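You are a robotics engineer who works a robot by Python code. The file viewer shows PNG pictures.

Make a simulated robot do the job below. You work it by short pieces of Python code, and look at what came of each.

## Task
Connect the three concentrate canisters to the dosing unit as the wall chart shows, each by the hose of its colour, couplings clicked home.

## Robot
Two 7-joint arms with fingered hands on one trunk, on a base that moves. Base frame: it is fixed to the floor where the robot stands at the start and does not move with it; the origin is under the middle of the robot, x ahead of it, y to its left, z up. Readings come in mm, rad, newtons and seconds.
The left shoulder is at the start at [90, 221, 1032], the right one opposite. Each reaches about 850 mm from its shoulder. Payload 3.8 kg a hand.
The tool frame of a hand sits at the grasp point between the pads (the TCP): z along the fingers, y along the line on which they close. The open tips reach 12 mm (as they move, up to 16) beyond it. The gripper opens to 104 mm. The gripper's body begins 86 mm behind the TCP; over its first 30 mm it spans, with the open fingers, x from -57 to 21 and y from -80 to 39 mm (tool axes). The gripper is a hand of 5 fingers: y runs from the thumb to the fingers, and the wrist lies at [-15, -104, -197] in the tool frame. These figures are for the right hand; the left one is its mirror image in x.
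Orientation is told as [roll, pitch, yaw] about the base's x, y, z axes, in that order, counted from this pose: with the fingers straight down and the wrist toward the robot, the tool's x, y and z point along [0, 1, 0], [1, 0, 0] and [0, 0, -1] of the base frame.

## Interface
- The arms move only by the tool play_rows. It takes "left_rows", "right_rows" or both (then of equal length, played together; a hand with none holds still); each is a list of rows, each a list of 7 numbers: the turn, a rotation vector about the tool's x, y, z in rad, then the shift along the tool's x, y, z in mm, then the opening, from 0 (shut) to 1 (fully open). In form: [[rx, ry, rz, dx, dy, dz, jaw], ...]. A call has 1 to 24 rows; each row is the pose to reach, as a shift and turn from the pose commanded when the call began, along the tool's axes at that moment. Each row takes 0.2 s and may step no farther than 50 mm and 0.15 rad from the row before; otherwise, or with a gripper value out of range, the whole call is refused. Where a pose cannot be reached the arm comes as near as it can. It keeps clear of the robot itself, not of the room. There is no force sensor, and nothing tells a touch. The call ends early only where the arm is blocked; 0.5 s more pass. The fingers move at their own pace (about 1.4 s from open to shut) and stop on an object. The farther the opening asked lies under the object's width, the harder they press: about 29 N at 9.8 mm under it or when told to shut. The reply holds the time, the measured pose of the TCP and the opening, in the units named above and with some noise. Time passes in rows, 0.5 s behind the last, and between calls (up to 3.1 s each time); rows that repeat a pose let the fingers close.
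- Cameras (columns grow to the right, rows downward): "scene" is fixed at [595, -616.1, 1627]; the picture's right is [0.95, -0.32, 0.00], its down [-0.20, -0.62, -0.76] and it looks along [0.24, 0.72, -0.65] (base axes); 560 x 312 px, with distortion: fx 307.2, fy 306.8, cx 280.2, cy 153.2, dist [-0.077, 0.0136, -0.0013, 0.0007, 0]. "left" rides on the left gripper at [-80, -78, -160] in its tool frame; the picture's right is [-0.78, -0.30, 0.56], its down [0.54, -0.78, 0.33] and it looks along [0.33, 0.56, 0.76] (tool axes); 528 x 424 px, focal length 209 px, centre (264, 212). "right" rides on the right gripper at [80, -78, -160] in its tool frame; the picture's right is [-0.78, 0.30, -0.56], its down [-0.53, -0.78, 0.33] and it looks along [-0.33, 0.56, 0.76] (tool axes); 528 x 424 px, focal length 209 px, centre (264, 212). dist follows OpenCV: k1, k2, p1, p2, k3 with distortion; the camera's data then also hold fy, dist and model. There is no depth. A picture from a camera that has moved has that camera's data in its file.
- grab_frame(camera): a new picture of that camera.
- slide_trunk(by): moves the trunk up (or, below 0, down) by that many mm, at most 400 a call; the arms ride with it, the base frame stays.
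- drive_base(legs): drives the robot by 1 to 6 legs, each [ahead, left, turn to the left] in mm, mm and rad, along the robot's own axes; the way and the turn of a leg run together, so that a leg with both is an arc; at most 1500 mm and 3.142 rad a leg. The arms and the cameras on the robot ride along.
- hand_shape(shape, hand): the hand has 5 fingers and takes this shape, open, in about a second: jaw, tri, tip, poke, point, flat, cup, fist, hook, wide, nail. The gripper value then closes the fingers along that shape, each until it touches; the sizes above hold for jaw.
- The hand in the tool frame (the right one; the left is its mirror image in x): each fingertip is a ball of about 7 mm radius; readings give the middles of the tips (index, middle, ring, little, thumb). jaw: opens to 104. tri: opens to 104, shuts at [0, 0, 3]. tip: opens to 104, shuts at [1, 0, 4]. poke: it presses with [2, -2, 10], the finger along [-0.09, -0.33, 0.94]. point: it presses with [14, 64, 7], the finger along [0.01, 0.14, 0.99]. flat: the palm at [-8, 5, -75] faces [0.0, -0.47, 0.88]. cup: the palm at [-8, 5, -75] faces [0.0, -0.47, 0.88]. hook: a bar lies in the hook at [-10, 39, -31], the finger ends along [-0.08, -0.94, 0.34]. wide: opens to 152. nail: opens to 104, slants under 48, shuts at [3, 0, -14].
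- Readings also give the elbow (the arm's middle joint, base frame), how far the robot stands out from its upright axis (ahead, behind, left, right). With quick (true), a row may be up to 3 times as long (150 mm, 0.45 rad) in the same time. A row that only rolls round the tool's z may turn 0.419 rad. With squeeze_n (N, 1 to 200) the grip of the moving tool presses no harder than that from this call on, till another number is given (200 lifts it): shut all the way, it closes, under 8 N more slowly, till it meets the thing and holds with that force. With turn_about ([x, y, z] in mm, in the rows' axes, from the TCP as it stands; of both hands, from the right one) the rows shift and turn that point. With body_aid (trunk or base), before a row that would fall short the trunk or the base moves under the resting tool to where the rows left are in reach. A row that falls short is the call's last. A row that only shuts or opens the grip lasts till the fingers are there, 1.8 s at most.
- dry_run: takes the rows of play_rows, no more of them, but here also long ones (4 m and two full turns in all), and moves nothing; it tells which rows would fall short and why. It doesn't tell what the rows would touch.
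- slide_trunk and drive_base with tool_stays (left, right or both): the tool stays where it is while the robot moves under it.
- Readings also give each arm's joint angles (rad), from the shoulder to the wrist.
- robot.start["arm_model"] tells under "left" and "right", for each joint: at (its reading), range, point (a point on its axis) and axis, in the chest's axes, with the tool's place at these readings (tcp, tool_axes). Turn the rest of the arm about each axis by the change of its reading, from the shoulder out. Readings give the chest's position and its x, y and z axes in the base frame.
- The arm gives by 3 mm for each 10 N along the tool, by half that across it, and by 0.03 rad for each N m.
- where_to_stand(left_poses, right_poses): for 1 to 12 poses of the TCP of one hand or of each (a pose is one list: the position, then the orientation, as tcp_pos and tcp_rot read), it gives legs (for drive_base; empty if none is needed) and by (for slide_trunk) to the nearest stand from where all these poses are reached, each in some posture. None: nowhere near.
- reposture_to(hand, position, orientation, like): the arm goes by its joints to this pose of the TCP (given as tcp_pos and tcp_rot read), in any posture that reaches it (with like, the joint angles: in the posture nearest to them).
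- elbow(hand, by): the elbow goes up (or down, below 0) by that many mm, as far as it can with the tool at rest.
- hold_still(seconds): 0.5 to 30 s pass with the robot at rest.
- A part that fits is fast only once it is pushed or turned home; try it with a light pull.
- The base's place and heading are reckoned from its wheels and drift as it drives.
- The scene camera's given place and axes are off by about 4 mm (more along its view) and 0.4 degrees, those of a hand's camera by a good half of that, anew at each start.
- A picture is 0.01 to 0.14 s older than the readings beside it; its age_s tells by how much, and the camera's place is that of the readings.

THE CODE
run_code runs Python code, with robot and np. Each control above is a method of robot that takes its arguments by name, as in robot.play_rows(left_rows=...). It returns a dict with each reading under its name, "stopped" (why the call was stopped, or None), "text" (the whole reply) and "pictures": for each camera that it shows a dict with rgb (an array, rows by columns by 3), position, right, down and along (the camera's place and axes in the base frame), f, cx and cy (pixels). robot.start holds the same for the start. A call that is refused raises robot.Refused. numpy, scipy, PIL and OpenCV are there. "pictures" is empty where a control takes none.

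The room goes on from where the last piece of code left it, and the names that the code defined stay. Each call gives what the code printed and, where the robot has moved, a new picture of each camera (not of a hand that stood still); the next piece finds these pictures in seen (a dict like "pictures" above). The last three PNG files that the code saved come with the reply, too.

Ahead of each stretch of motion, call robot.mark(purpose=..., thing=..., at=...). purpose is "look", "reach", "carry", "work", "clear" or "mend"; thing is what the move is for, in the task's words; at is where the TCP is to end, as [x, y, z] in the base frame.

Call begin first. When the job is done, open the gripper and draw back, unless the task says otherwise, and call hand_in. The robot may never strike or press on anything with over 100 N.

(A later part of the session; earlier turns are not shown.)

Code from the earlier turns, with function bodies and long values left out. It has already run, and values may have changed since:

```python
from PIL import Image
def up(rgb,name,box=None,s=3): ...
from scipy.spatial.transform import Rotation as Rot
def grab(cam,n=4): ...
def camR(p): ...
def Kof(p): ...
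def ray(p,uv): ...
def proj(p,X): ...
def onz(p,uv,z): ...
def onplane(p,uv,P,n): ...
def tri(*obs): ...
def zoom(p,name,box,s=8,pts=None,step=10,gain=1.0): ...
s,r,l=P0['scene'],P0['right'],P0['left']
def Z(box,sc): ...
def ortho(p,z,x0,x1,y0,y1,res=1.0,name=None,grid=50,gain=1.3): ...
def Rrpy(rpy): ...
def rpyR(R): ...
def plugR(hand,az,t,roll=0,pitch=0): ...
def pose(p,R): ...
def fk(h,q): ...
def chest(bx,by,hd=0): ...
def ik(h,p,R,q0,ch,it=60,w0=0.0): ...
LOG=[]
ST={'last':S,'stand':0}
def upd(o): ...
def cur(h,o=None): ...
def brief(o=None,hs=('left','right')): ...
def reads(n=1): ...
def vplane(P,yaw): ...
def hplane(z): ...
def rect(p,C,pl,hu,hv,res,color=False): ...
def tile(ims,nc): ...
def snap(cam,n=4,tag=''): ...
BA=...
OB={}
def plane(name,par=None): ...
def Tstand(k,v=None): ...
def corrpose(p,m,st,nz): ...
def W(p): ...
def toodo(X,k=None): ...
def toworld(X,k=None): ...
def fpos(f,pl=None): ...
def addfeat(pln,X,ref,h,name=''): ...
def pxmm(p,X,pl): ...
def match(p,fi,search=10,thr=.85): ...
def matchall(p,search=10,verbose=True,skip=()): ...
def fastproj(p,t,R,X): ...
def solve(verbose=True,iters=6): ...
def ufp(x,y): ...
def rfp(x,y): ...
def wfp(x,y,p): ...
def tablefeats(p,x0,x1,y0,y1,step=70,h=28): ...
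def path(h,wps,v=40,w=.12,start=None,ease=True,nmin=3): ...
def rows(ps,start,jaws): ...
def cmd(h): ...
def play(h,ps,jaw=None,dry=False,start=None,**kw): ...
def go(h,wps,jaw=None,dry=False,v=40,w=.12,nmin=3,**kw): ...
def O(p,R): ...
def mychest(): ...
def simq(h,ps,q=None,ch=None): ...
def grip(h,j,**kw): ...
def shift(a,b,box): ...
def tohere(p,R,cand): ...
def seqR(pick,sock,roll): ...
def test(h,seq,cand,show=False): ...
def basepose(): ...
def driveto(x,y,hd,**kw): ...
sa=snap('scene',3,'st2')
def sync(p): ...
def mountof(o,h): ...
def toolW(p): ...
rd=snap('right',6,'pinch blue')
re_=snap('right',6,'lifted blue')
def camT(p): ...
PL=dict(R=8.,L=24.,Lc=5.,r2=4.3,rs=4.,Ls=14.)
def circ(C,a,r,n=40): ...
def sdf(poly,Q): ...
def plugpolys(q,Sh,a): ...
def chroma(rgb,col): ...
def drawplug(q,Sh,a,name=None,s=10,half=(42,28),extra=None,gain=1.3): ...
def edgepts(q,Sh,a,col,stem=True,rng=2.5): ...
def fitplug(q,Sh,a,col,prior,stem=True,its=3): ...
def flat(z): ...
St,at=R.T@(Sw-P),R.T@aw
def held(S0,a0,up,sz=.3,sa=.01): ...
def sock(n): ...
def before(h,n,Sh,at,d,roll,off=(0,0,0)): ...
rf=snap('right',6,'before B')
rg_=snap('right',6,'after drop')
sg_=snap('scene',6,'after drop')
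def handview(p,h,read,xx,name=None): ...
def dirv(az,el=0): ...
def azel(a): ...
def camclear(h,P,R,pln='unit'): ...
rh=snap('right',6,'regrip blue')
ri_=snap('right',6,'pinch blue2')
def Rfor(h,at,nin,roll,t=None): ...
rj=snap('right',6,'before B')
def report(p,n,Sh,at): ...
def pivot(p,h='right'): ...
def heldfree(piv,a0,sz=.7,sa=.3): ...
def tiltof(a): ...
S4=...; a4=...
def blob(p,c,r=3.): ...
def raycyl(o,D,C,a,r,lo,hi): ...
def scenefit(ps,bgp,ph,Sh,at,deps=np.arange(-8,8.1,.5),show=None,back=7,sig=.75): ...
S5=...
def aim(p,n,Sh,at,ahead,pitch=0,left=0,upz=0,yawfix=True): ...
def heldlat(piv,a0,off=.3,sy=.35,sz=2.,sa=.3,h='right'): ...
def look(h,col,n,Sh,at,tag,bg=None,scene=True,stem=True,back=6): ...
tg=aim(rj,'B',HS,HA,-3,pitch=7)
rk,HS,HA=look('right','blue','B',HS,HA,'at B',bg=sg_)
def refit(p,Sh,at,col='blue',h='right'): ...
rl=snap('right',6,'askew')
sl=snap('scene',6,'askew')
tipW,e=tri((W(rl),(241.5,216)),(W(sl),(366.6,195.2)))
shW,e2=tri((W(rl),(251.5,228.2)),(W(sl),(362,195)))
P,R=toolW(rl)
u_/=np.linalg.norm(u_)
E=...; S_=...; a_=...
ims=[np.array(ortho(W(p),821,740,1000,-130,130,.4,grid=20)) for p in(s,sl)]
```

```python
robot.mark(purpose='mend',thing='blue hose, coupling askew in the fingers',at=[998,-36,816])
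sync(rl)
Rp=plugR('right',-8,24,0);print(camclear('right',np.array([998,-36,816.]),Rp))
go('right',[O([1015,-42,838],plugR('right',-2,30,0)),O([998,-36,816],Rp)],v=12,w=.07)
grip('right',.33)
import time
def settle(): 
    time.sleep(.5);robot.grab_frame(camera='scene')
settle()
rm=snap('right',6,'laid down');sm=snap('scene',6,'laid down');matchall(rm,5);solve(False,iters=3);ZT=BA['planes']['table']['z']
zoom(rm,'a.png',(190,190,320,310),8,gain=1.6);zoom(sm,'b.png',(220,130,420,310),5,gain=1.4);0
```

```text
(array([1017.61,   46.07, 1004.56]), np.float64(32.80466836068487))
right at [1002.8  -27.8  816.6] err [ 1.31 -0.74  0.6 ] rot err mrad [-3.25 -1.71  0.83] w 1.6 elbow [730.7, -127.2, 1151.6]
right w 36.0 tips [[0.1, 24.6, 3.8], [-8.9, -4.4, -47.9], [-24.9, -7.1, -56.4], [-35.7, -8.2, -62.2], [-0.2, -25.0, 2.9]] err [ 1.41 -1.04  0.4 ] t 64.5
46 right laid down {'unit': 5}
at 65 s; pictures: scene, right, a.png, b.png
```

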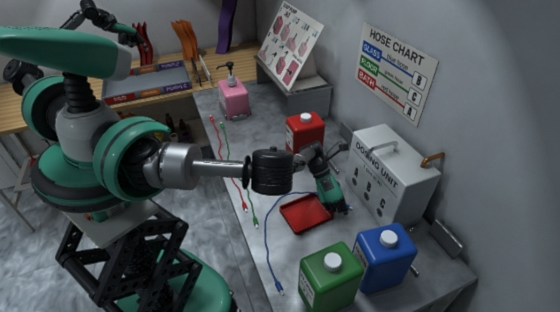

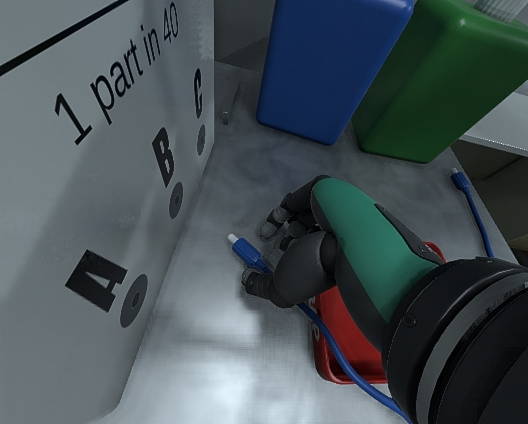

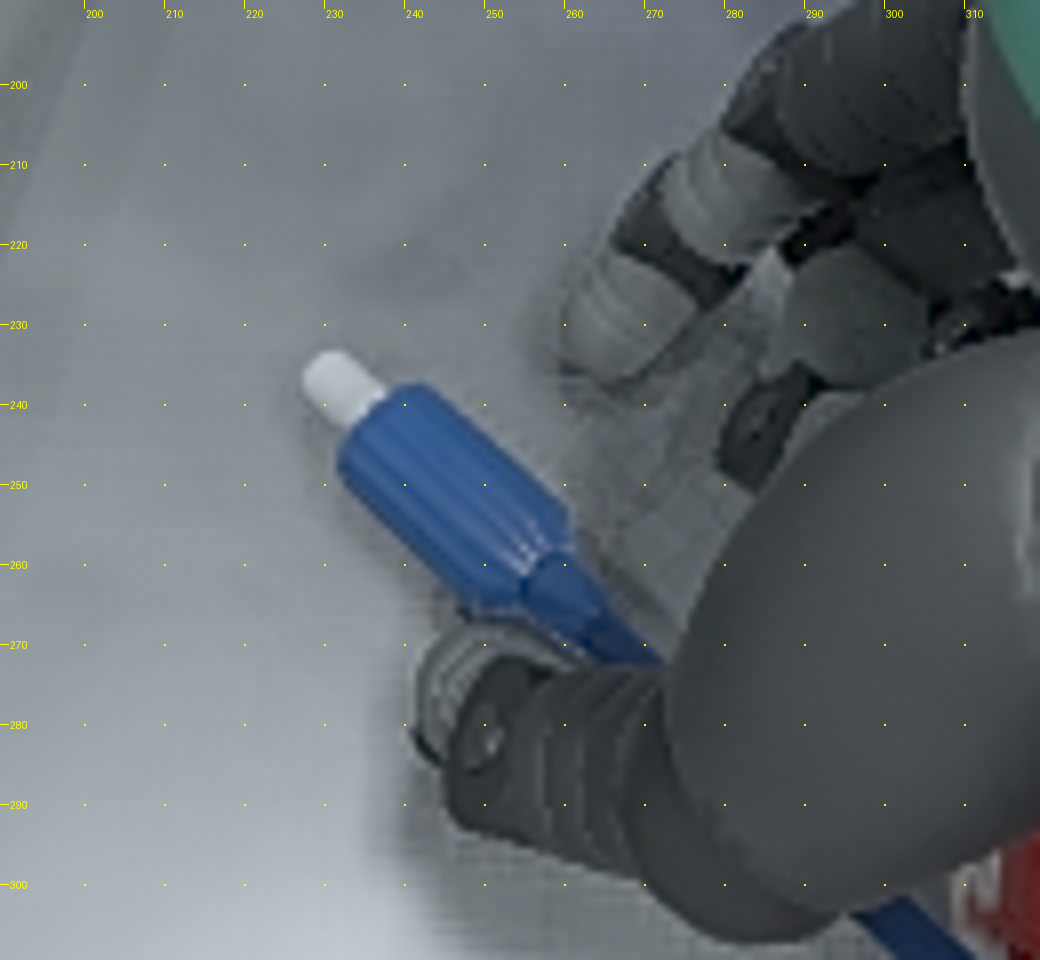

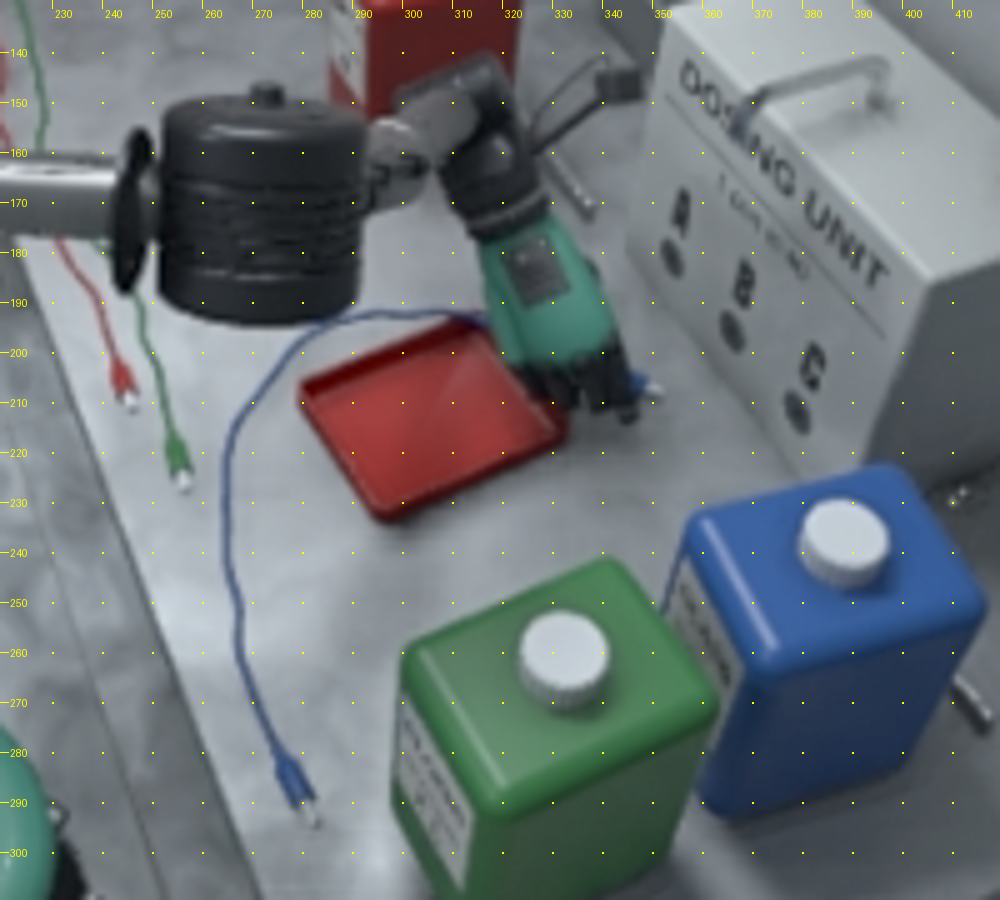

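```python
def guess(p,uvS,uvR,z,el=0):
    q=W(p);A=onz(q,uvS,z);B=onz(q,uvR,z-23*np.sin(np.radians(el)));a=A-B;return A,a/np.linalg.norm(a)
def resting(S_,a_): return [(min(S_[2]-7.5*np.hypot(a_[0],a_[1]),(S_+12*a_)[2]-3.5)-ZT)/.05]
A,a_=guess(rm,(238,244.5),(254,258),ZT+7.5,-17)
Sw,aw,E=fitplug(W(rm),A,a_,'blue',resting,its=4);print(Sw,azel(aw),ZT)
drawplug(W(rm),Sw,aw,'a.png',s=12,extra=E,gain=1.5)
P,R=toolW(rm);S2=scenefit(sm,sg_,rm,R.T@(Sw-P),R.T@aw,show='b.png',back=3)
ball=np.array([.8,-.8,3.6])
for az,t,ro in[(-30,24,0),(-30,24,5),(-26,24,4),(-32,26,6)]:
    Rp=plugR('right',az,t,ro);tgt=Sw-15*aw-Rp@ball+[0,0,2.5];print(az,t,ro,tgt,camclear('right',tgt,Rp))
```

```text
[1020.44  -41.56  806.93] [-38.35 -16.87] 799.755516626847
scene fit: toward camera 5.33 mm, rms 19.2 [21.1 19.9 19.4 19.2 19.7 20.3]
-30 24 0 [1006.88  -32.25  816.75] (array([1055.81,   36.5 , 1005.31]), np.float64(-4.714812458585177))
-30 24 5 [1006.75  -32.47  816.67] (array([1047.3 ,   21.77, 1011.83]), np.float64(4.741118349345616))
-26 24 4 [1006.77  -32.6   816.69] (array([1044.92,   27.39, 1010.64]), np.float64(6.743926978609025))
-32 26 6 [1006.65  -32.37  816.57] (array([1041.66,   21.  , 1013.04]), np.float64(10.41626502098865))
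at 65 s; pictures: a.png, b.png
```

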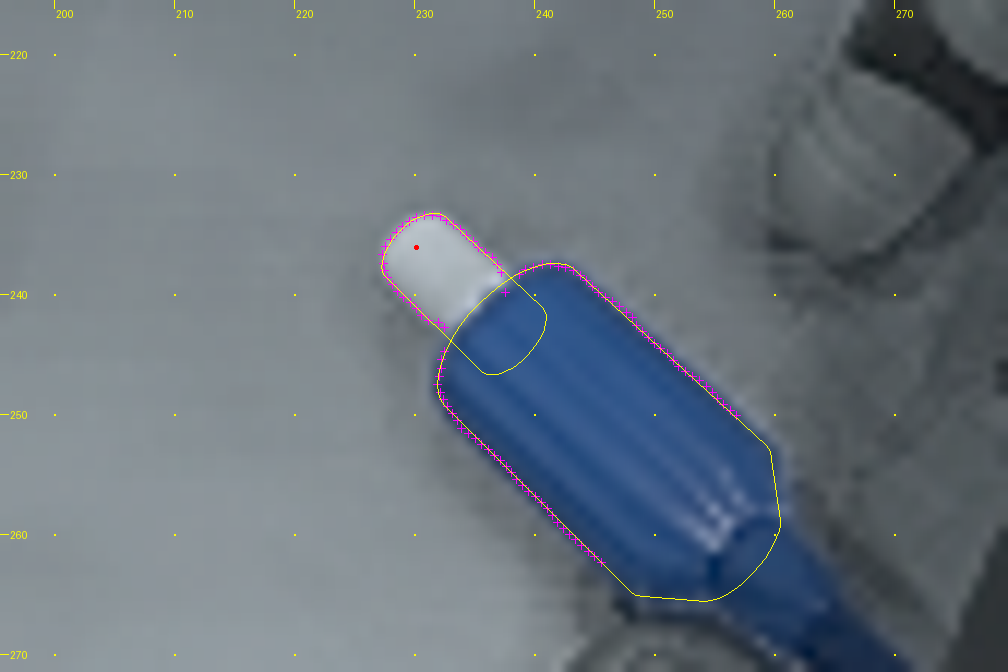

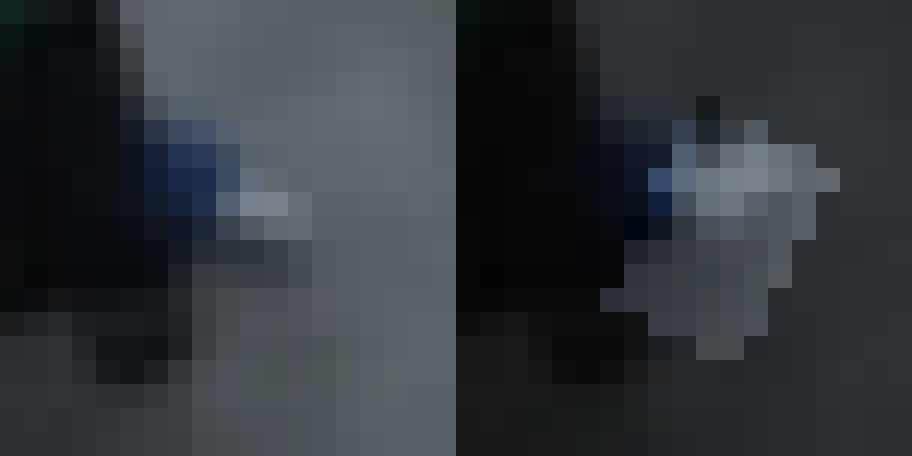

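```python
sync(rm)
Rp=plugR('right',-31,25,6);tgt=Sw-15*aw-Rp@ball+[0,0,2.3];print(camclear('right',tgt,Rp))
robot.mark(purpose='mend',thing='blue hose, coupling on the bench',at=[float(v) for v in tgt])
ps=path('right',[O(tgt,Rp)],v=5,w=.1,start=cmd('right'));n=len(ps)
play('right',ps,jaw=list(np.linspace(.33,.22,n)))
rn=snap('right',3,'regrip blue3');matchall(rn,5,False);solve(False,iters=3)
Sw2,aw2,E=fitplug(W(rn),Sw,aw,'blue',resting,its=4);P,R=toolW(rn);print(Sw2,azel(aw2),'pinch pt in tool',R.T@(Sw2-15*aw2-P),'axis',tiltof(R.T@aw2),rn['read']['right_fingertips'])
print('balls above axis',(P+R@ball-(Sw2-15*aw2)))
drawplug(W(rn),Sw2,aw2,'a.png',s=10,half=(50,40),extra=E,gain=1.6);0
```

```text
(array([1043.59,   19.84, 1012.82]), np.float64(8.57115643760947))
right at [1009.2  -23.   816.9] err [-0.93  0.48  0.49] rot err mrad [ 1.42  1.85 -4.53] w 21.6 elbow [740.6, -89.7, 1142.2]
[1020.71  -40.9   807.12] [-37.65 -18.81] pinch pt in tool [ 1.   -0.74  5.84] axis (np.float64(43.12182477488644), np.float64(7.985390243376197)) [[1.1, 13.1, 3.6], [-8.0, -4.8, -49.4], [-24.6, -6.7, -58.0], [-35.7, -8.3, -63.9], [0.6, -14.7, 2.6]]
balls above axis [-1.04  0.46  1.94]
at 67 s; pictures: scene, right, a.png
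```

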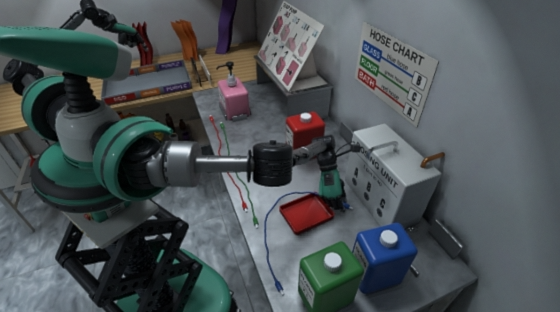

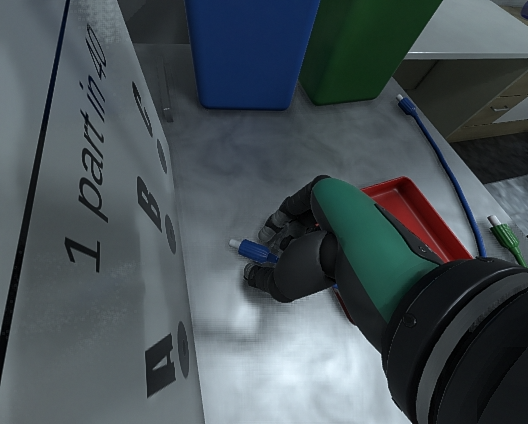

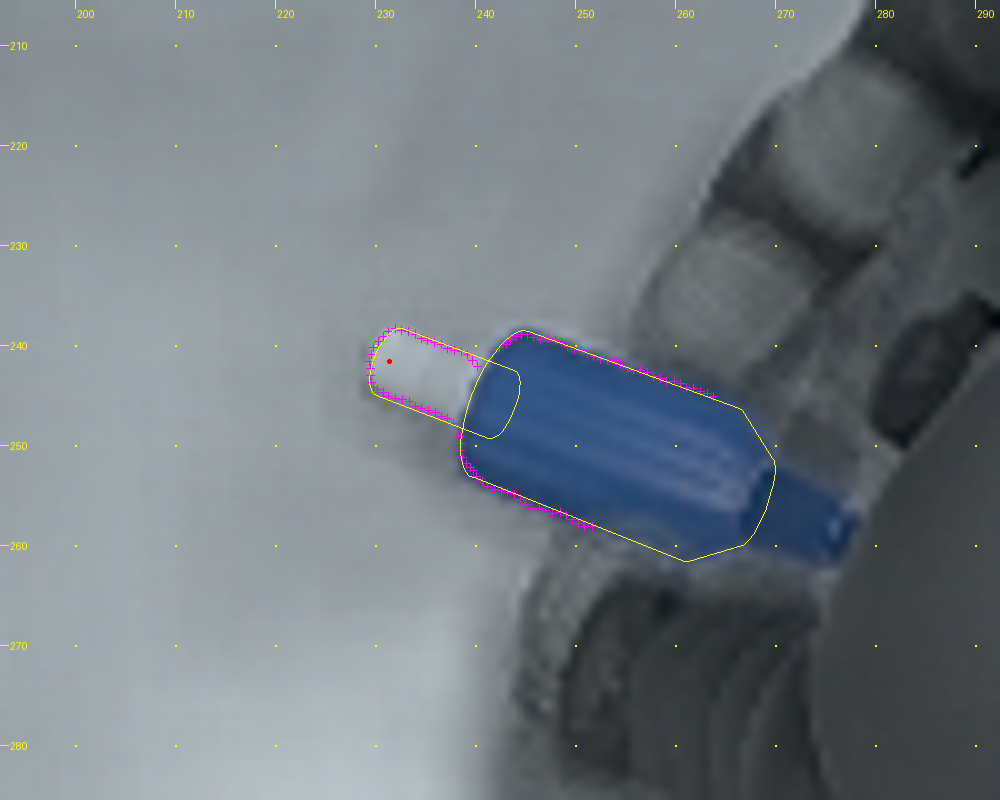

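```python
sync(rn)
grip('right',0,squeeze_n=7)
ro_=snap('right',1,'pinch blue3')
P,R=toolW(rn)
t_=np.radians(37);HA=np.array([np.cos(t_),.02,np.sin(t_)]);HA/=np.linalg.norm(HA);HS=np.array([-.5,-1.2,5.])+15*HA
robot.mark(purpose='carry',thing='blue hose to inlet B',at=[1055,-50,851])
def pitched(h,n,Sh,at,d,roll,pitch,off=(0,0,0)):
    X,nin=sock(n) if isinstance(n,str) else n;l_=np.cross([0,0,1.],nin);R=Rot.from_rotvec(-l_*np.radians(pitch)).as_matrix()@Rfor(h,at,nin,roll)
    return X-nin*d-R@(Sh+at*PL['Ls'])+np.array(off),R
tg=pitched('right','B',HS,HA,9,0,4)
go('right',[O(P+[6,-3,16],plugR('right',-22,31,4)),O(*tg)],v=18,w=.13)
settle()
refit(ro_,HS,HA)
S_,a_=HS,HA
rp,HS,HA=look('right','blue','B',S_,a_,'before B',bg=sa)
```

```text
right w 10.9 tips [[0.8, 12.0, 4.5], [-8.0, -3.7, -53.1], [-25.0, -6.9, -61.2], [-36.5, -7.1, -66.9], [-0.7, -13.5, 3.0]] err [-0.08 -0.17  0.17] t 68.1
right at [1041.9  -41.5  849.8] err [ 1.17  0.16 -1.31] rot err mrad [-0.56 -0.48  1.74] w 10.9 elbow [707.3, -172.2, 1152.2]
pinch blue3 t 68.1 S [12.14  0.58 16.33] tilt,yaw [40.   3.7] behind 17.4 balls above axis 1.87 lat -0.21 [0.8, 12.0, 4.5] [-0.7, -13.5, 3.0]
in hand [16.57 -2.66  7.72] tilt,yaw [ 6.5 -7.7] pinch behind shoulder 16.0 off [ 0.27 -0.15 -2.5 ] gap 25.3
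tip: ahead -11.49 left 3.70 up 14.11 axis az,el off [10.67 34.17]
scene fit: toward camera -8.00 mm, rms 9.4 [ 9.4  9.9 11.  11.8]
tip: ahead -8.70 left 0.61 up 7.28 axis az,el off [10.67 34.17]
at 78 s; pictures: scene, right, a.png, b.png
```

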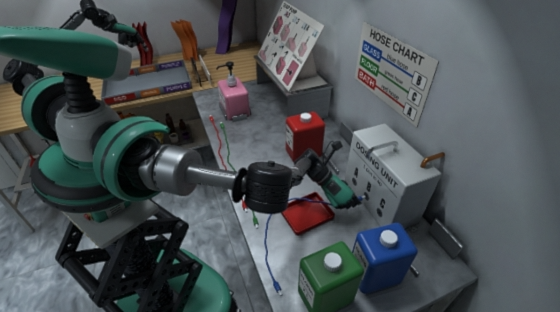

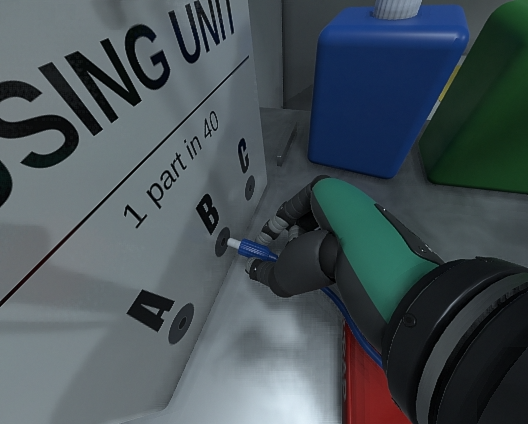

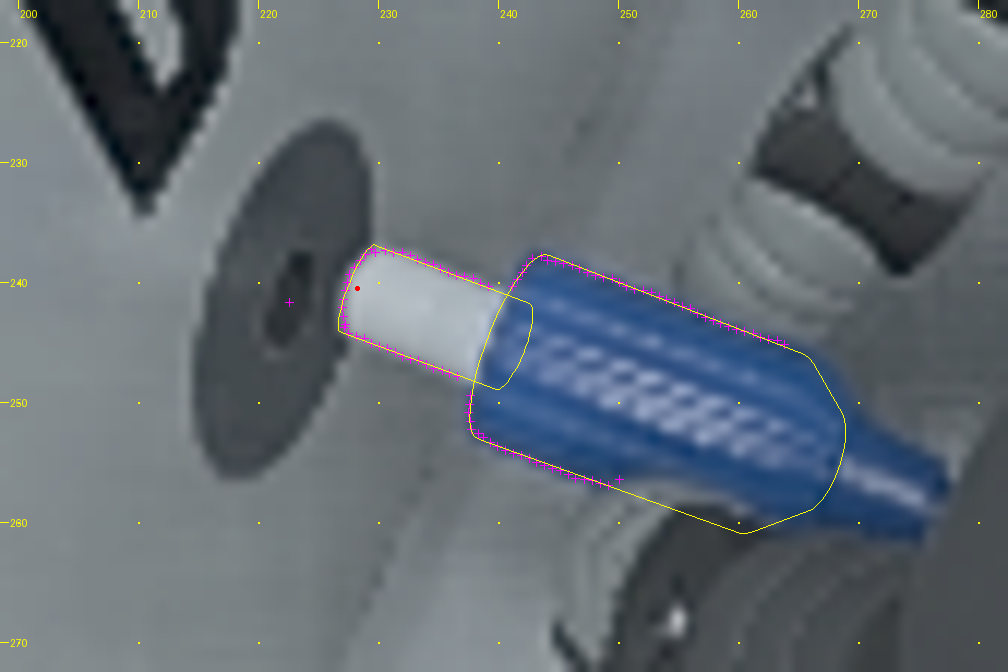

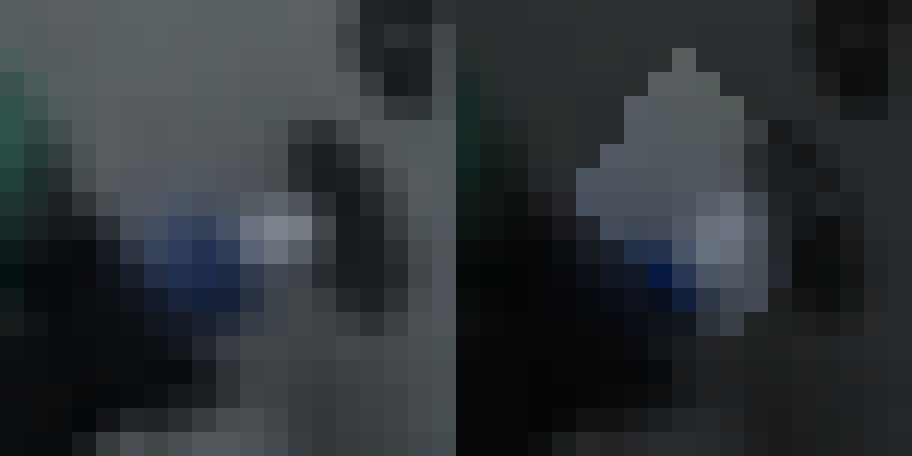

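```python
def heldlat(piv,a0,off=.3,sy=.35,sz=2.,sa=.3,h='right',d0=2.,tmin=21):
    up=np.cross(a0,[0,1,0.]);up/=np.linalg.norm(up);up*=-np.sign(up[2])
    def pr(S_,a_):
        d=piv-S_;d=d-a_*(d@a_);return [(d@up-d0)/sz,(d[1]+off)/sy,(a_-a0)@up/sa,max(0,tmin-tiltof(a_)[0])*2]
    return pr
def infit(p,col,n,Sh,at,stem=True,show='a.png',**kw):
    h=p['cam'];piv=pivot(p,h);S_,a_,E=fitplug(camT(p),Sh,at,col,heldlat(piv,at,**kw),stem=stem,its=4)
    d=piv-S_;d2=d-a_*(d@a_);up=np.cross(a_,[0,1,0.]);up*=-np.sign(up[2])
    print('in hand',S_,'tilt,yaw',np.round(tiltof(a_),1),'pinch behind shoulder %.1f'%(-d@a_),'balls above axis %.1f lat %.1f'%(d2@up,d2[1]),'gap %.1f'%(p['read'][h+'_fingertips'][0][1]-p['read'][h+'_fingertips'][4][1]))
    if n is not None: report(p,n,S_,a_)
    ex=E if n is None else np.vstack([E,proj(W(p),sock(n)[0] if isinstance(n,str) else n[0])])
    if show: drawplug(camT(p),S_,a_,show,s=12,extra=ex,gain=1.6)
    return S_,a_
t_=np.radians(36);a0_=np.array([np.cos(t_),.04,np.sin(t_)]);a0_/=np.linalg.norm(a0_);S0=np.array([13.3,-.3,14.5])
HS,HA=infit(rp,'blue','B',S0,a0_)
S2=scenefit(LOG[-1],sa,rp,HS,HA,show='b.png',back=5);report(rp,'B',S2,HA)
rq=snap('right',1,'before B');BA['noise'][rq['i']]=BA['noise'][rp['i']];print(rq['position']-rp['position'])
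S3,a3=infit(rq,'blue','B',HS,HA,show='c.png')
```

```text
in hand [14.74  0.11 14.05] tilt,yaw [30.2  2.1] pinch behind shoulder 17.2 balls above axis 2.3 lat -0.1 gap 25.3
tip: ahead -6.46 left -1.20 up 3.29 axis az,el off [-0.87 10.89]
scene fit: toward camera 1.60 mm, rms 4.3 [10.1  7.9  5.7  4.3  5.2  7.4 10. ]
tip: ahead -7.02 left -0.58 up 4.66 axis az,el off [-0.87 10.89]
[0.1 0.  0. ]
in hand [14.99 -0.3  13.75] tilt,yaw [28.1  0.8] pinch behind shoulder 17.2 balls above axis 2.6 lat -0.1 gap 25.3
tip: ahead -6.45 left -0.52 up 4.17 axis az,el off [ 0.43 13.02]
at 78 s; pictures: a.png, b.png, c.png
```

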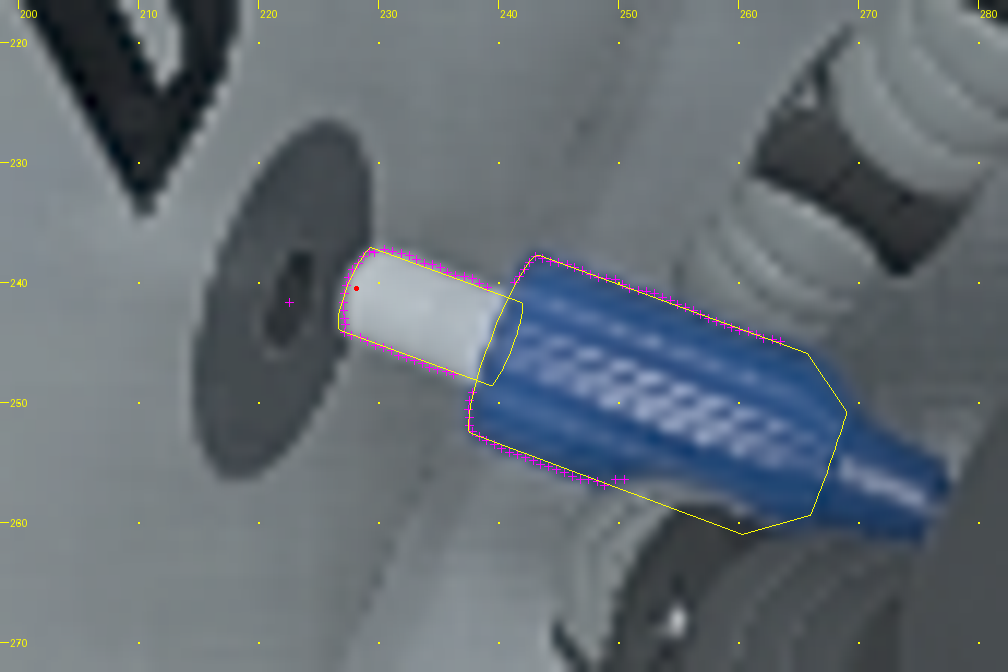

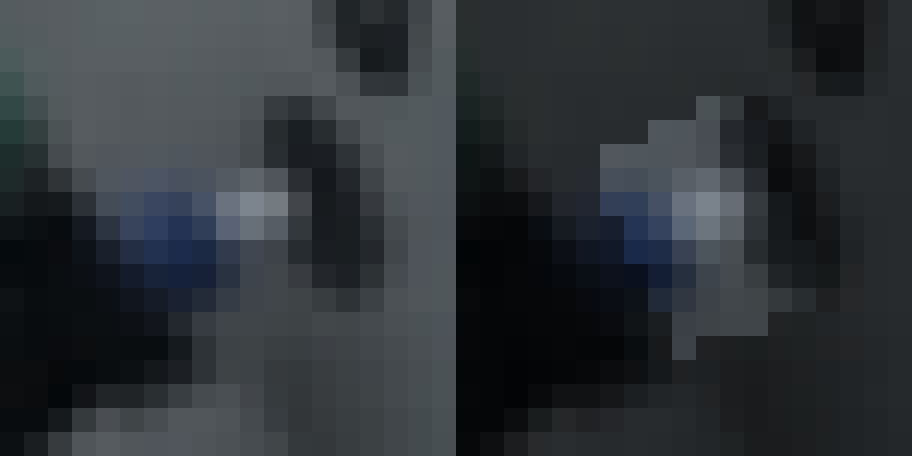

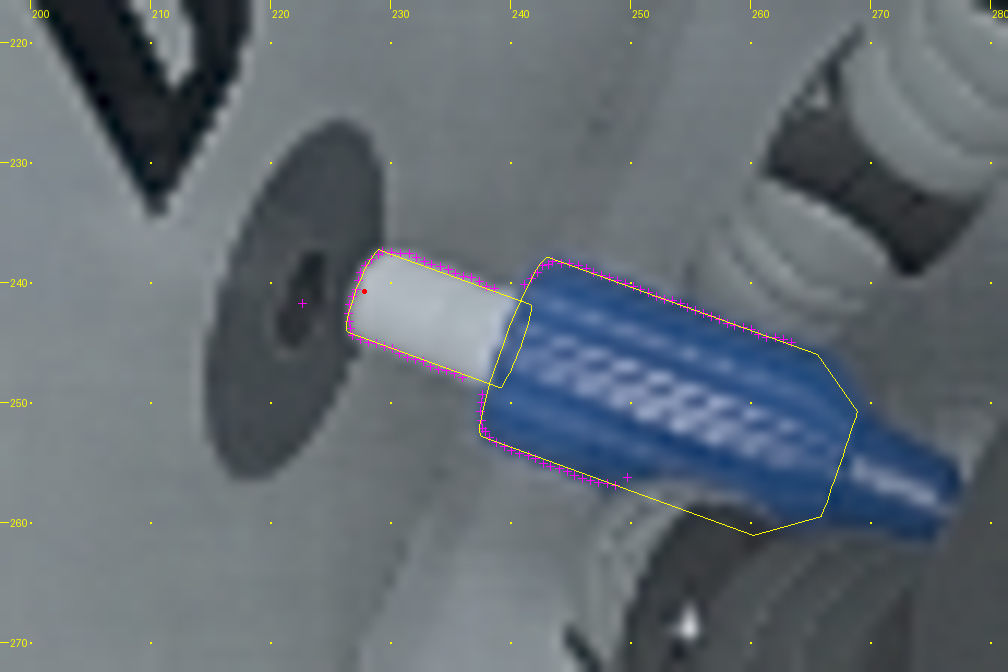

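```python
HS=S3+(S2-HS)*.4;HA=(a3+HA)/np.linalg.norm(a3+HA);report(rp,'B',HS,HA)
sync(rp)
robot.mark(purpose='work',thing='blue coupling into inlet B',at=[1058,-50,851])
p0,R0=cmd('right')
w1=O(*aim(rp,'B',HS,HA,-4,pitch=3,upz=-.5));w2=O(*aim(rp,'B',HS,HA,5,pitch=2,upz=-.5))
ps=path('right',[w1],v=5,w=.08,start=(p0,R0))+path('right',[w2],v=3,start=w1,ease=False)
print(len(ps))
play('right',ps)
rr_=snap('right',2,'in B');ss=snap('scene',2,'in B');matchall(rr_,5,False);solve(False,iters=3)
S4,a4=infit(rr_,'blue','B',HS,HA,stem=False)
zoom(rr_,'b.png',(205,220,285,275),13,gain=1.6);0
```

```text
tip: ahead -6.75 left -0.40 up 4.46 axis az,el off [-0.22 11.95]
8
right at [1051.2  -41.   852. ] err [-1.39 -0.45  0.38] rot err mrad [ 2.97 -4.24 -0.36] w 10.0 elbow [718.3, -156.3, 1158.7]
in hand [15.56 -0.97 11.03] tilt,yaw [24.3 -2.1] pinch behind shoulder 16.8 balls above axis 0.1 lat -0.3 gap 25.0
tip: ahead 2.74 left 1.14 up 3.28 axis az,el off [3.45 7.13]
at 80 s; pictures: scene, right, a.png, b.png
```

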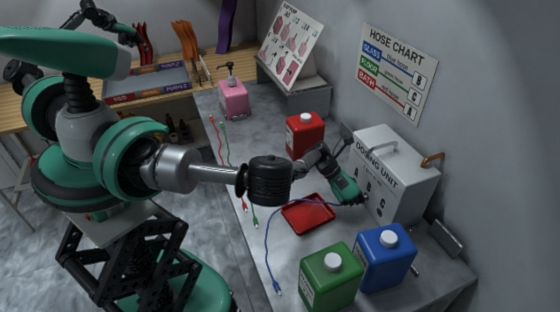

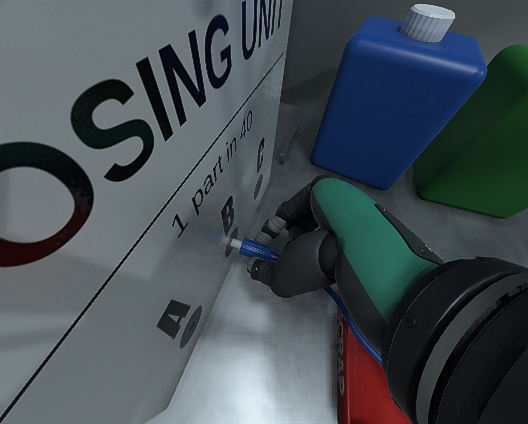

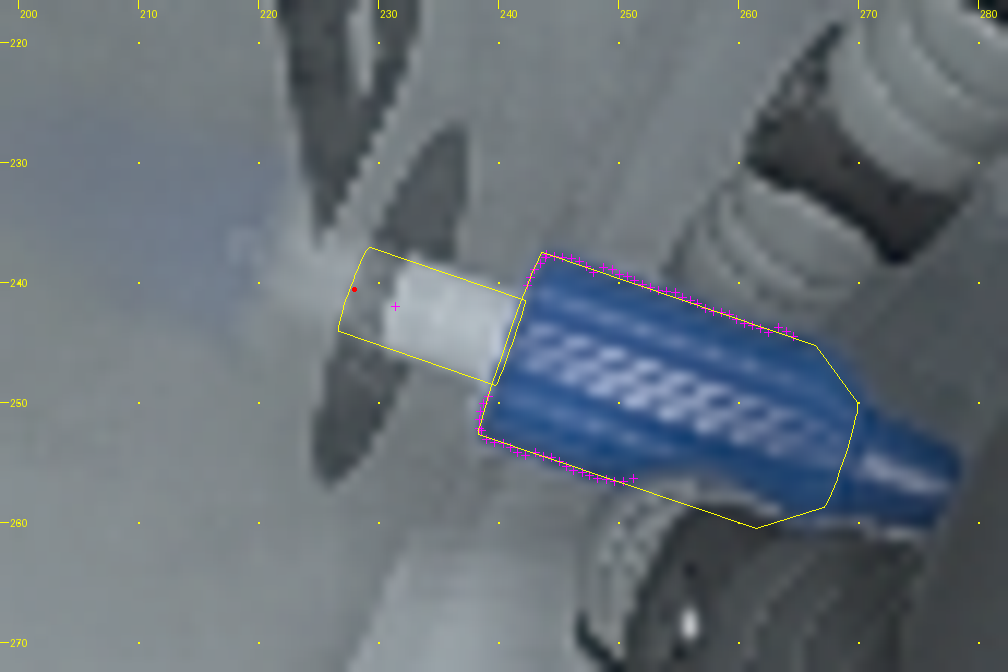

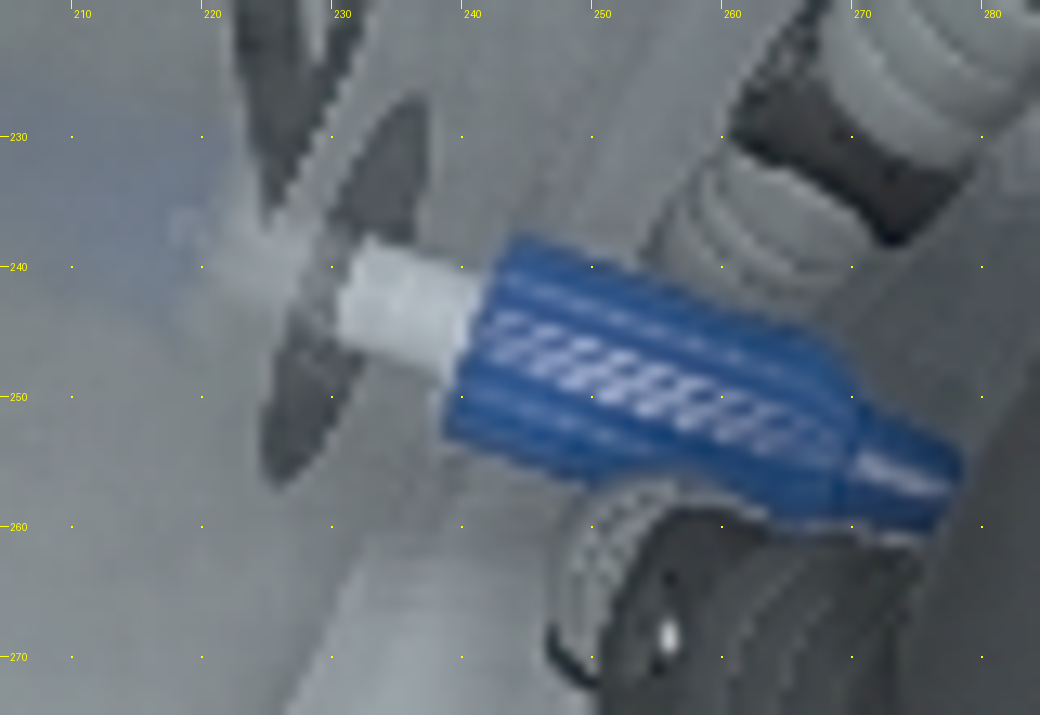

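```python
def push(h,n,ds,**kw):
    X,nin=sock(n) if isinstance(n,str) else n;d=Tstand(ST['stand'])[0].T@nin;p,R=cmd(h)
    o=play(h,[(p+d*x,R) for x in ds],**kw);print('along',round(float((cur(h)[0]-cmd(h)[0])@d),2),o[h+'_fingertips'][0],o[h+'_fingertips'][4]);return o
def seat(p,col,n,Sh,at,show='a.png'):
    """fit the body with its axis held on the socket's axis; gives the gap between shoulder and face"""
    X,nin=sock(n) if isinstance(n,str) else n;P,R=toolW(p);S0=P+R@Sh;q=W(p)
    S0=X+nin*((S0-X)@nin)
    S_,a_,E=fitplug(q,S0,nin.copy(),col,lambda A,b:[(A[2]-X[2])/.2,b[2]/.05],stem=False,its=4)
    print('gap to face %.2f, left %.2f, axis off'%((X-S_)@nin,(S_-X)@np.cross([0,0,1.],nin)),azel(a_)-azel(nin),'shoulder in hand',R.T@(S_-P))
    if show: drawplug(q,S_,a_,show,s=13,extra=proj(q,X),gain=1.6)
    return R.T@(S_-P),R.T@a_
robot.mark(purpose='work',thing='blue coupling into inlet B',at=[1059,-50,851])
push('right','B',[0,1,4,7,10,12.5],squeeze_n=24)
rs_=snap('right',2,'pushed B');matchall(rs_,5,False);solve(False,iters=3)
S4,a4=seat(rs_,'blue','B',HS,HA)
zoom(rs_,'b.png',(210,220,290,275),13,gain=1.6);0
```

```text
right at [1058.   -41.4  852.3] err [-7.05 -1.78  0.68] rot err mrad [-1.1   6.41 -1.33] w 8.0 elbow [720.9, -151.4, 1155.8]
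along -7.16 [1.5, 12.4, 4.1] [-3.6, -11.4, 1.9]
gap to face -7.23, left -0.09, axis off [ 3.62 -1.11] shoulder in hand [23.34 -1.45 18.23]
at 81 s; pictures: scene, right, a.png, b.png
```

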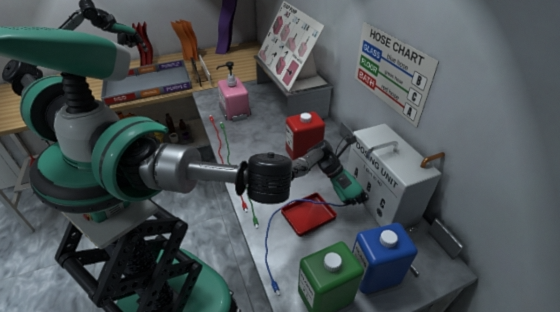

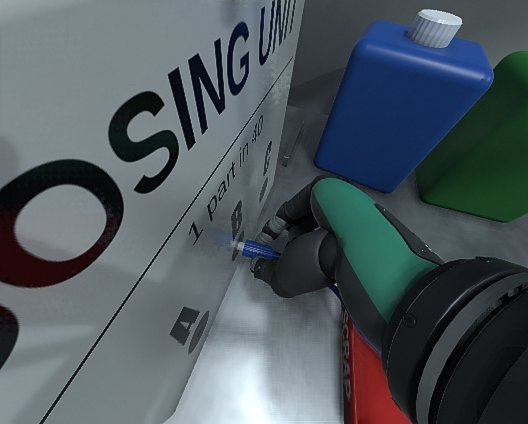

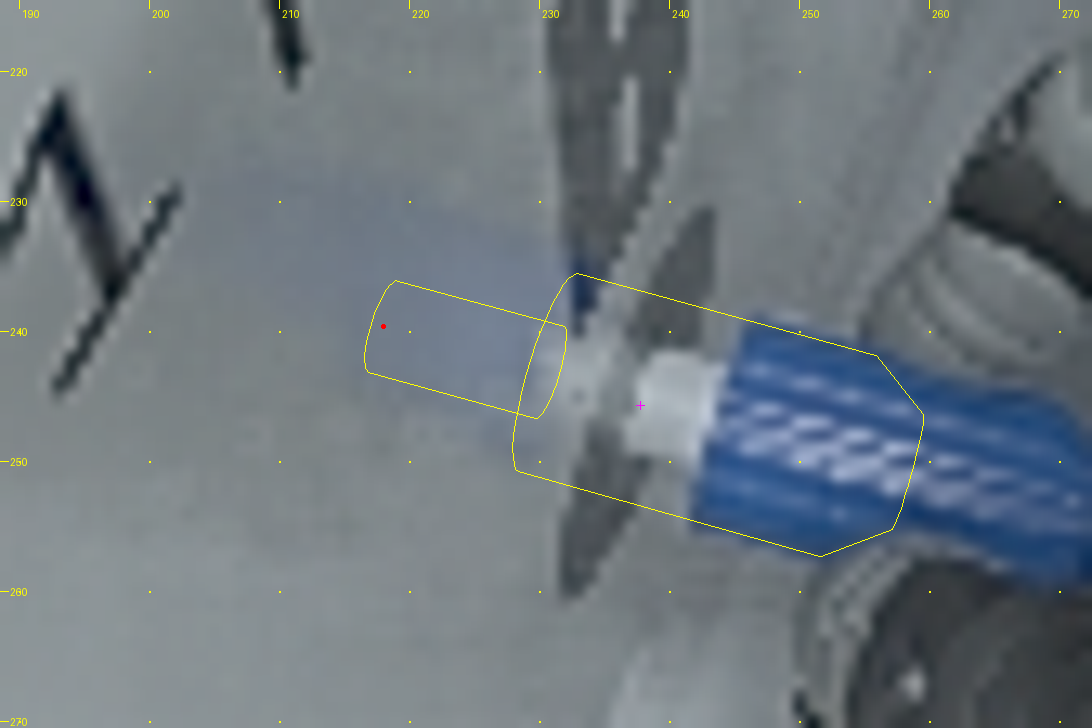

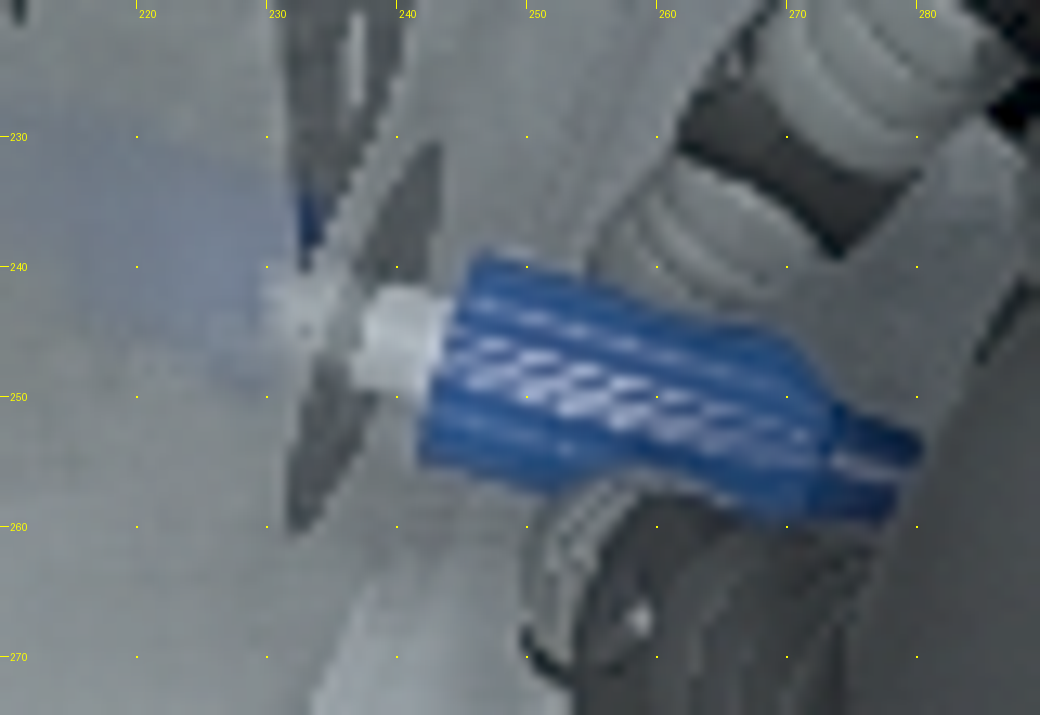

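```python
def seat(p,col,n,gap,show='a.png',usepiv=True):
    X,nin=sock(n) if isinstance(n,str) else n;P,R=toolW(p);q=W(p);l_=np.cross([0,0,1.],nin);piv=pivot(p,p['cam'])
    def pr(A,b):
        M=A+b*((X-A)@nin)/(b@nin)-X;r=[M@l_/.5,M[2]/.3]
        if usepiv:
            S_,a_=R.T@(A-P),R.T@b;d=piv-S_;d=d-a_*(d@a_);r+=[(d[1]+.3)/.5,b[2]/.15]
        else: r+=[b[2]/.03]
        return r
    S_,a_,E=fitplug(q,X-nin*gap,nin.copy(),col,pr,stem=False,its=4)
    pv=P+R@piv-X
    print('gap to face %.2f, left %.2f up %.2f axis off'%((X-S_)@nin,(S_-X)@l_,(S_-X)[2]),azel(a_)-azel(nin),'pinch: ahead %.1f left %.1f up %.1f'%(pv@nin,pv@l_,pv[2]))
    if show: drawplug(q,S_,a_,show,s=13,extra=np.vstack([E,proj(q,X)]),gain=1.6)
    return R.T@(S_-P),R.T@a_
seat(rr_,'blue','B',9.3,show='b.png');seat(rs_,'blue','B',6.3)
for p in(rp,rr_,rs_):
    P,R=toolW(p);X,nin=sock('B');pv=P+R@pivot(p)-X;print(p['tag'],pv@nin,pv@np.cross([0,0,1.],nin),pv[2],camclear('right',P,R)[1],p['read']['chest position'],p['read']['right_tcp_pos'],len([k for k in OB if k[0]==p['i']]))
rt=snap('right',1,'pushed B');BA['noise'][rt['i']]=BA['noise'][rs_['i']];print(rt['position']-rs_['position']);seat(rt,'blue','B',6.3,show='c.png')
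```

```text
gap to face 10.57, left -0.27 up 0.04 axis off [ 0.73 -0.06] pinch: ahead -26.9 left -0.3 up -0.3
gap to face 5.74, left -1.04 up -0.33 axis off [6.49 3.91] pinch: ahead -21.5 left -2.7 up 0.6
before B -36.61416456592312 -0.6216349500929059 -0.09947969139932411 69.1604412976593 [292.1, 133.2, 1164.3] [1041.9, -41.5, 849.8] 7
in B -26.903985483115193 -0.29395061656358046 -0.2800508597999851 27.483689746656495 [291.6, 133.2, 1164.3] [1051.2, -41.0, 852.0] 4
pushed B -21.462845334453373 -2.697412019959536 0.6179816119815769 18.3362549764516 [288.8, 132.1, 1165.6] [1058.0, -41.4, 852.3] 4
[0. 0. 0.]
gap to face 5.74, left -1.04 up -0.32 axis off [6.42 3.73] pinch: ahead -21.5 left -2.7 up 0.6
at 81 s; pictures: b.png, a.png, c.png
```

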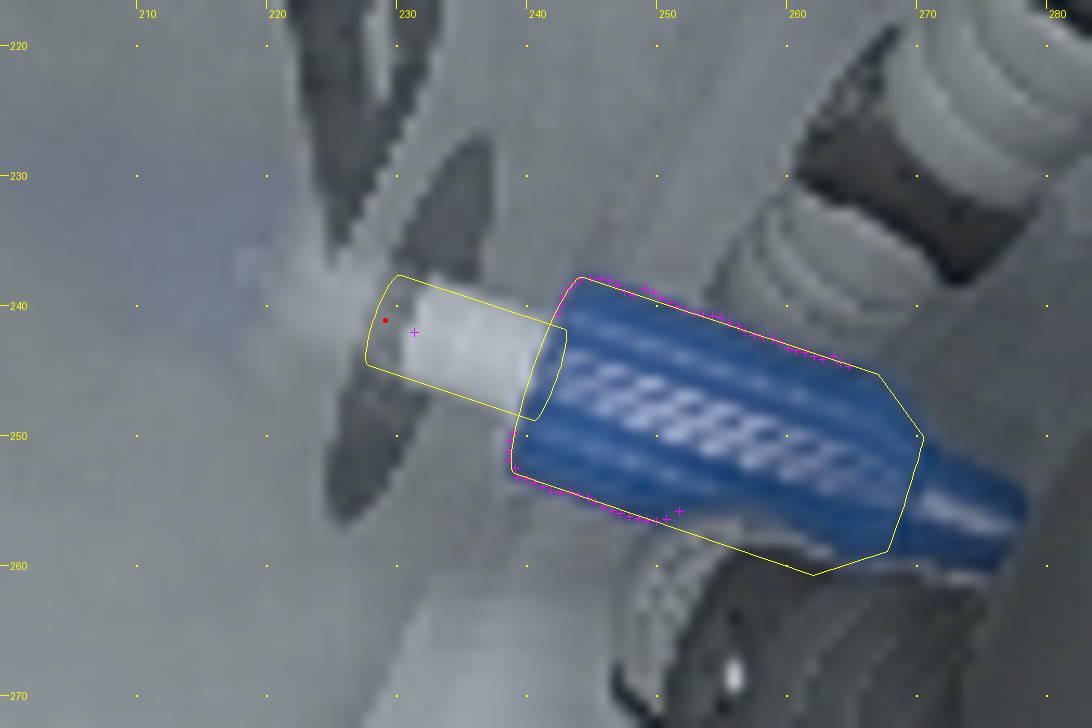

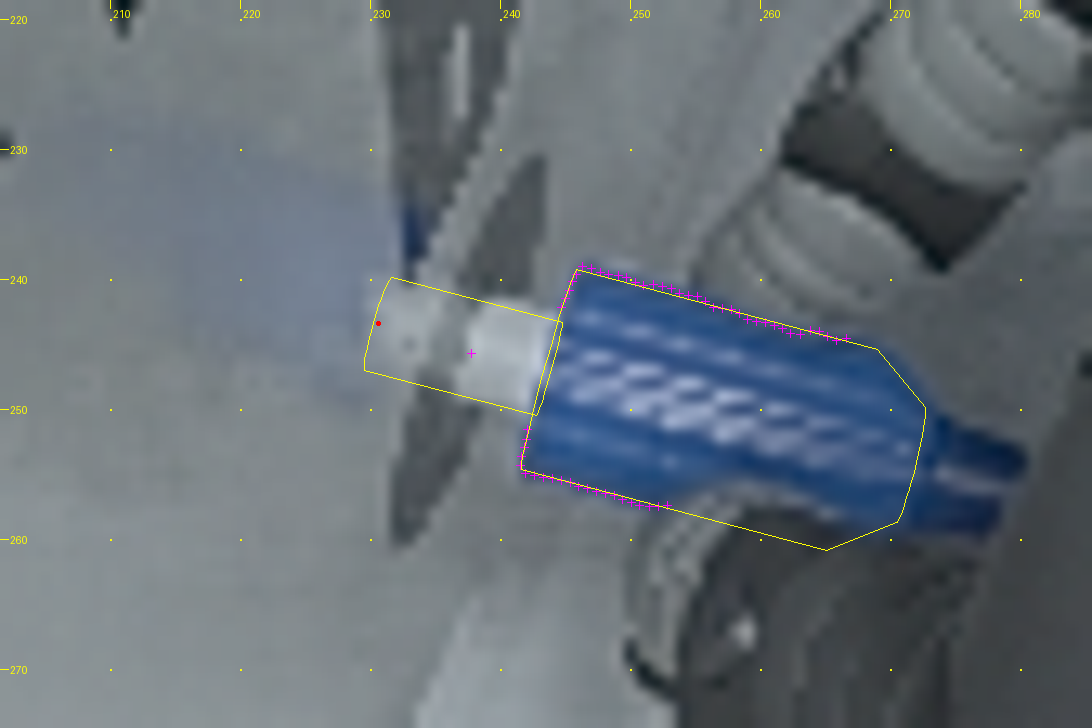

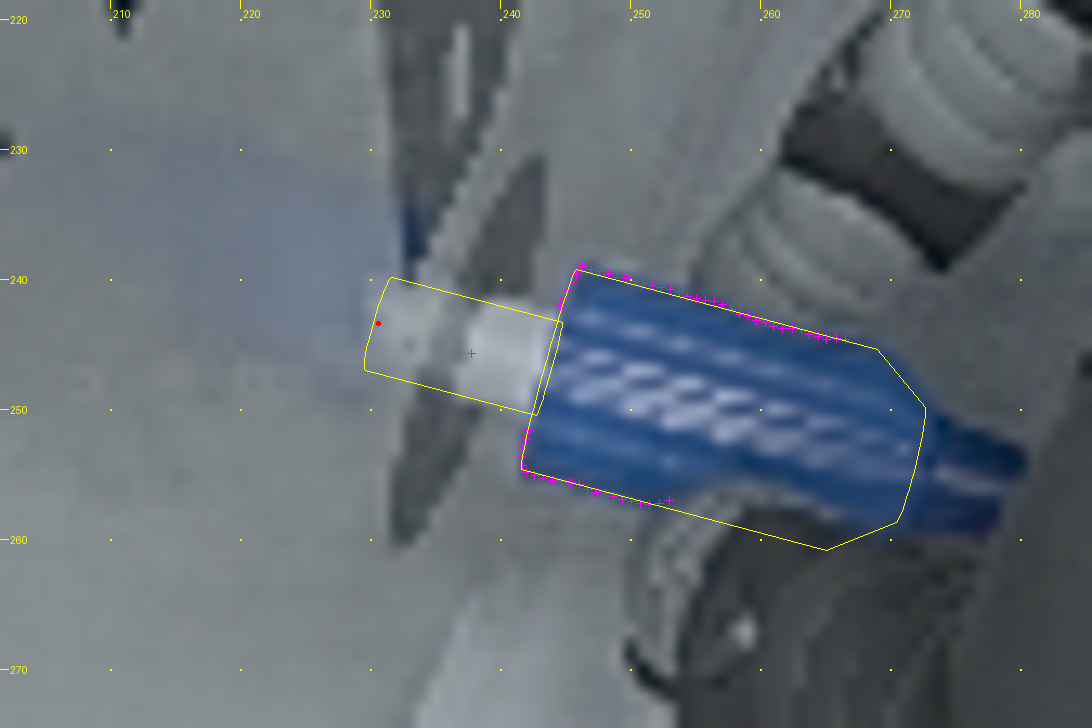

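```python
def nudge(h,n,offs,**kw):
    X,nin=sock(n) if isinstance(n,str) else n;Rs=Tstand(ST['stand'])[0].T;d=Rs@nin;l_=np.cross([0,0,1.],d);p,R=cmd(h)
    o=play(h,[(p+d*a+l_*b+np.array([0,0,c]),R) for a,b,c in offs],**kw);e=cur(h)[0]-cmd(h)[0];print('give along %.1f left %.1f up %.1f'%(e@d,e@l_,e[2]),o[h+'_fingertips'][0],o[h+'_fingertips'][4],'chest',o['chest position'],'t',o['time_s']);return o
robot.mark(purpose='work',thing='blue coupling into inlet B',at=[1063,-49,851])
nudge('right','B',[(0,1.5,0),(0,3,0),(1.5,3.3,0),(3,3.5,0)])
ru=snap('right',2,'pushed B2');matchall(ru,5,False);solve(False,iters=3)
seat(ru,'blue','B',4);zoom(ru,'b.png',(210,220,290,275),13,gain=1.6);0
```

```text
right at [1062.6  -37.8  853.5] err [-5.19 -1.89  1.88] rot err mrad [-1.1   6.42 -3.33] w 7.9 elbow [721.9, -144.0, 1158.9]
give along -5.3 left -1.5 up 1.9 [1.5, 12.4, 4.1] [-1.5, -11.6, 1.7] chest [289.3, 131.9, 1165.6] t 82.6
gap to face -0.14, left -0.27 up 0.05 axis off [0.64 0.12] pinch: ahead -15.8 left -0.3 up 1.2
at 83 s; pictures: scene, right, a.png, b.png
```

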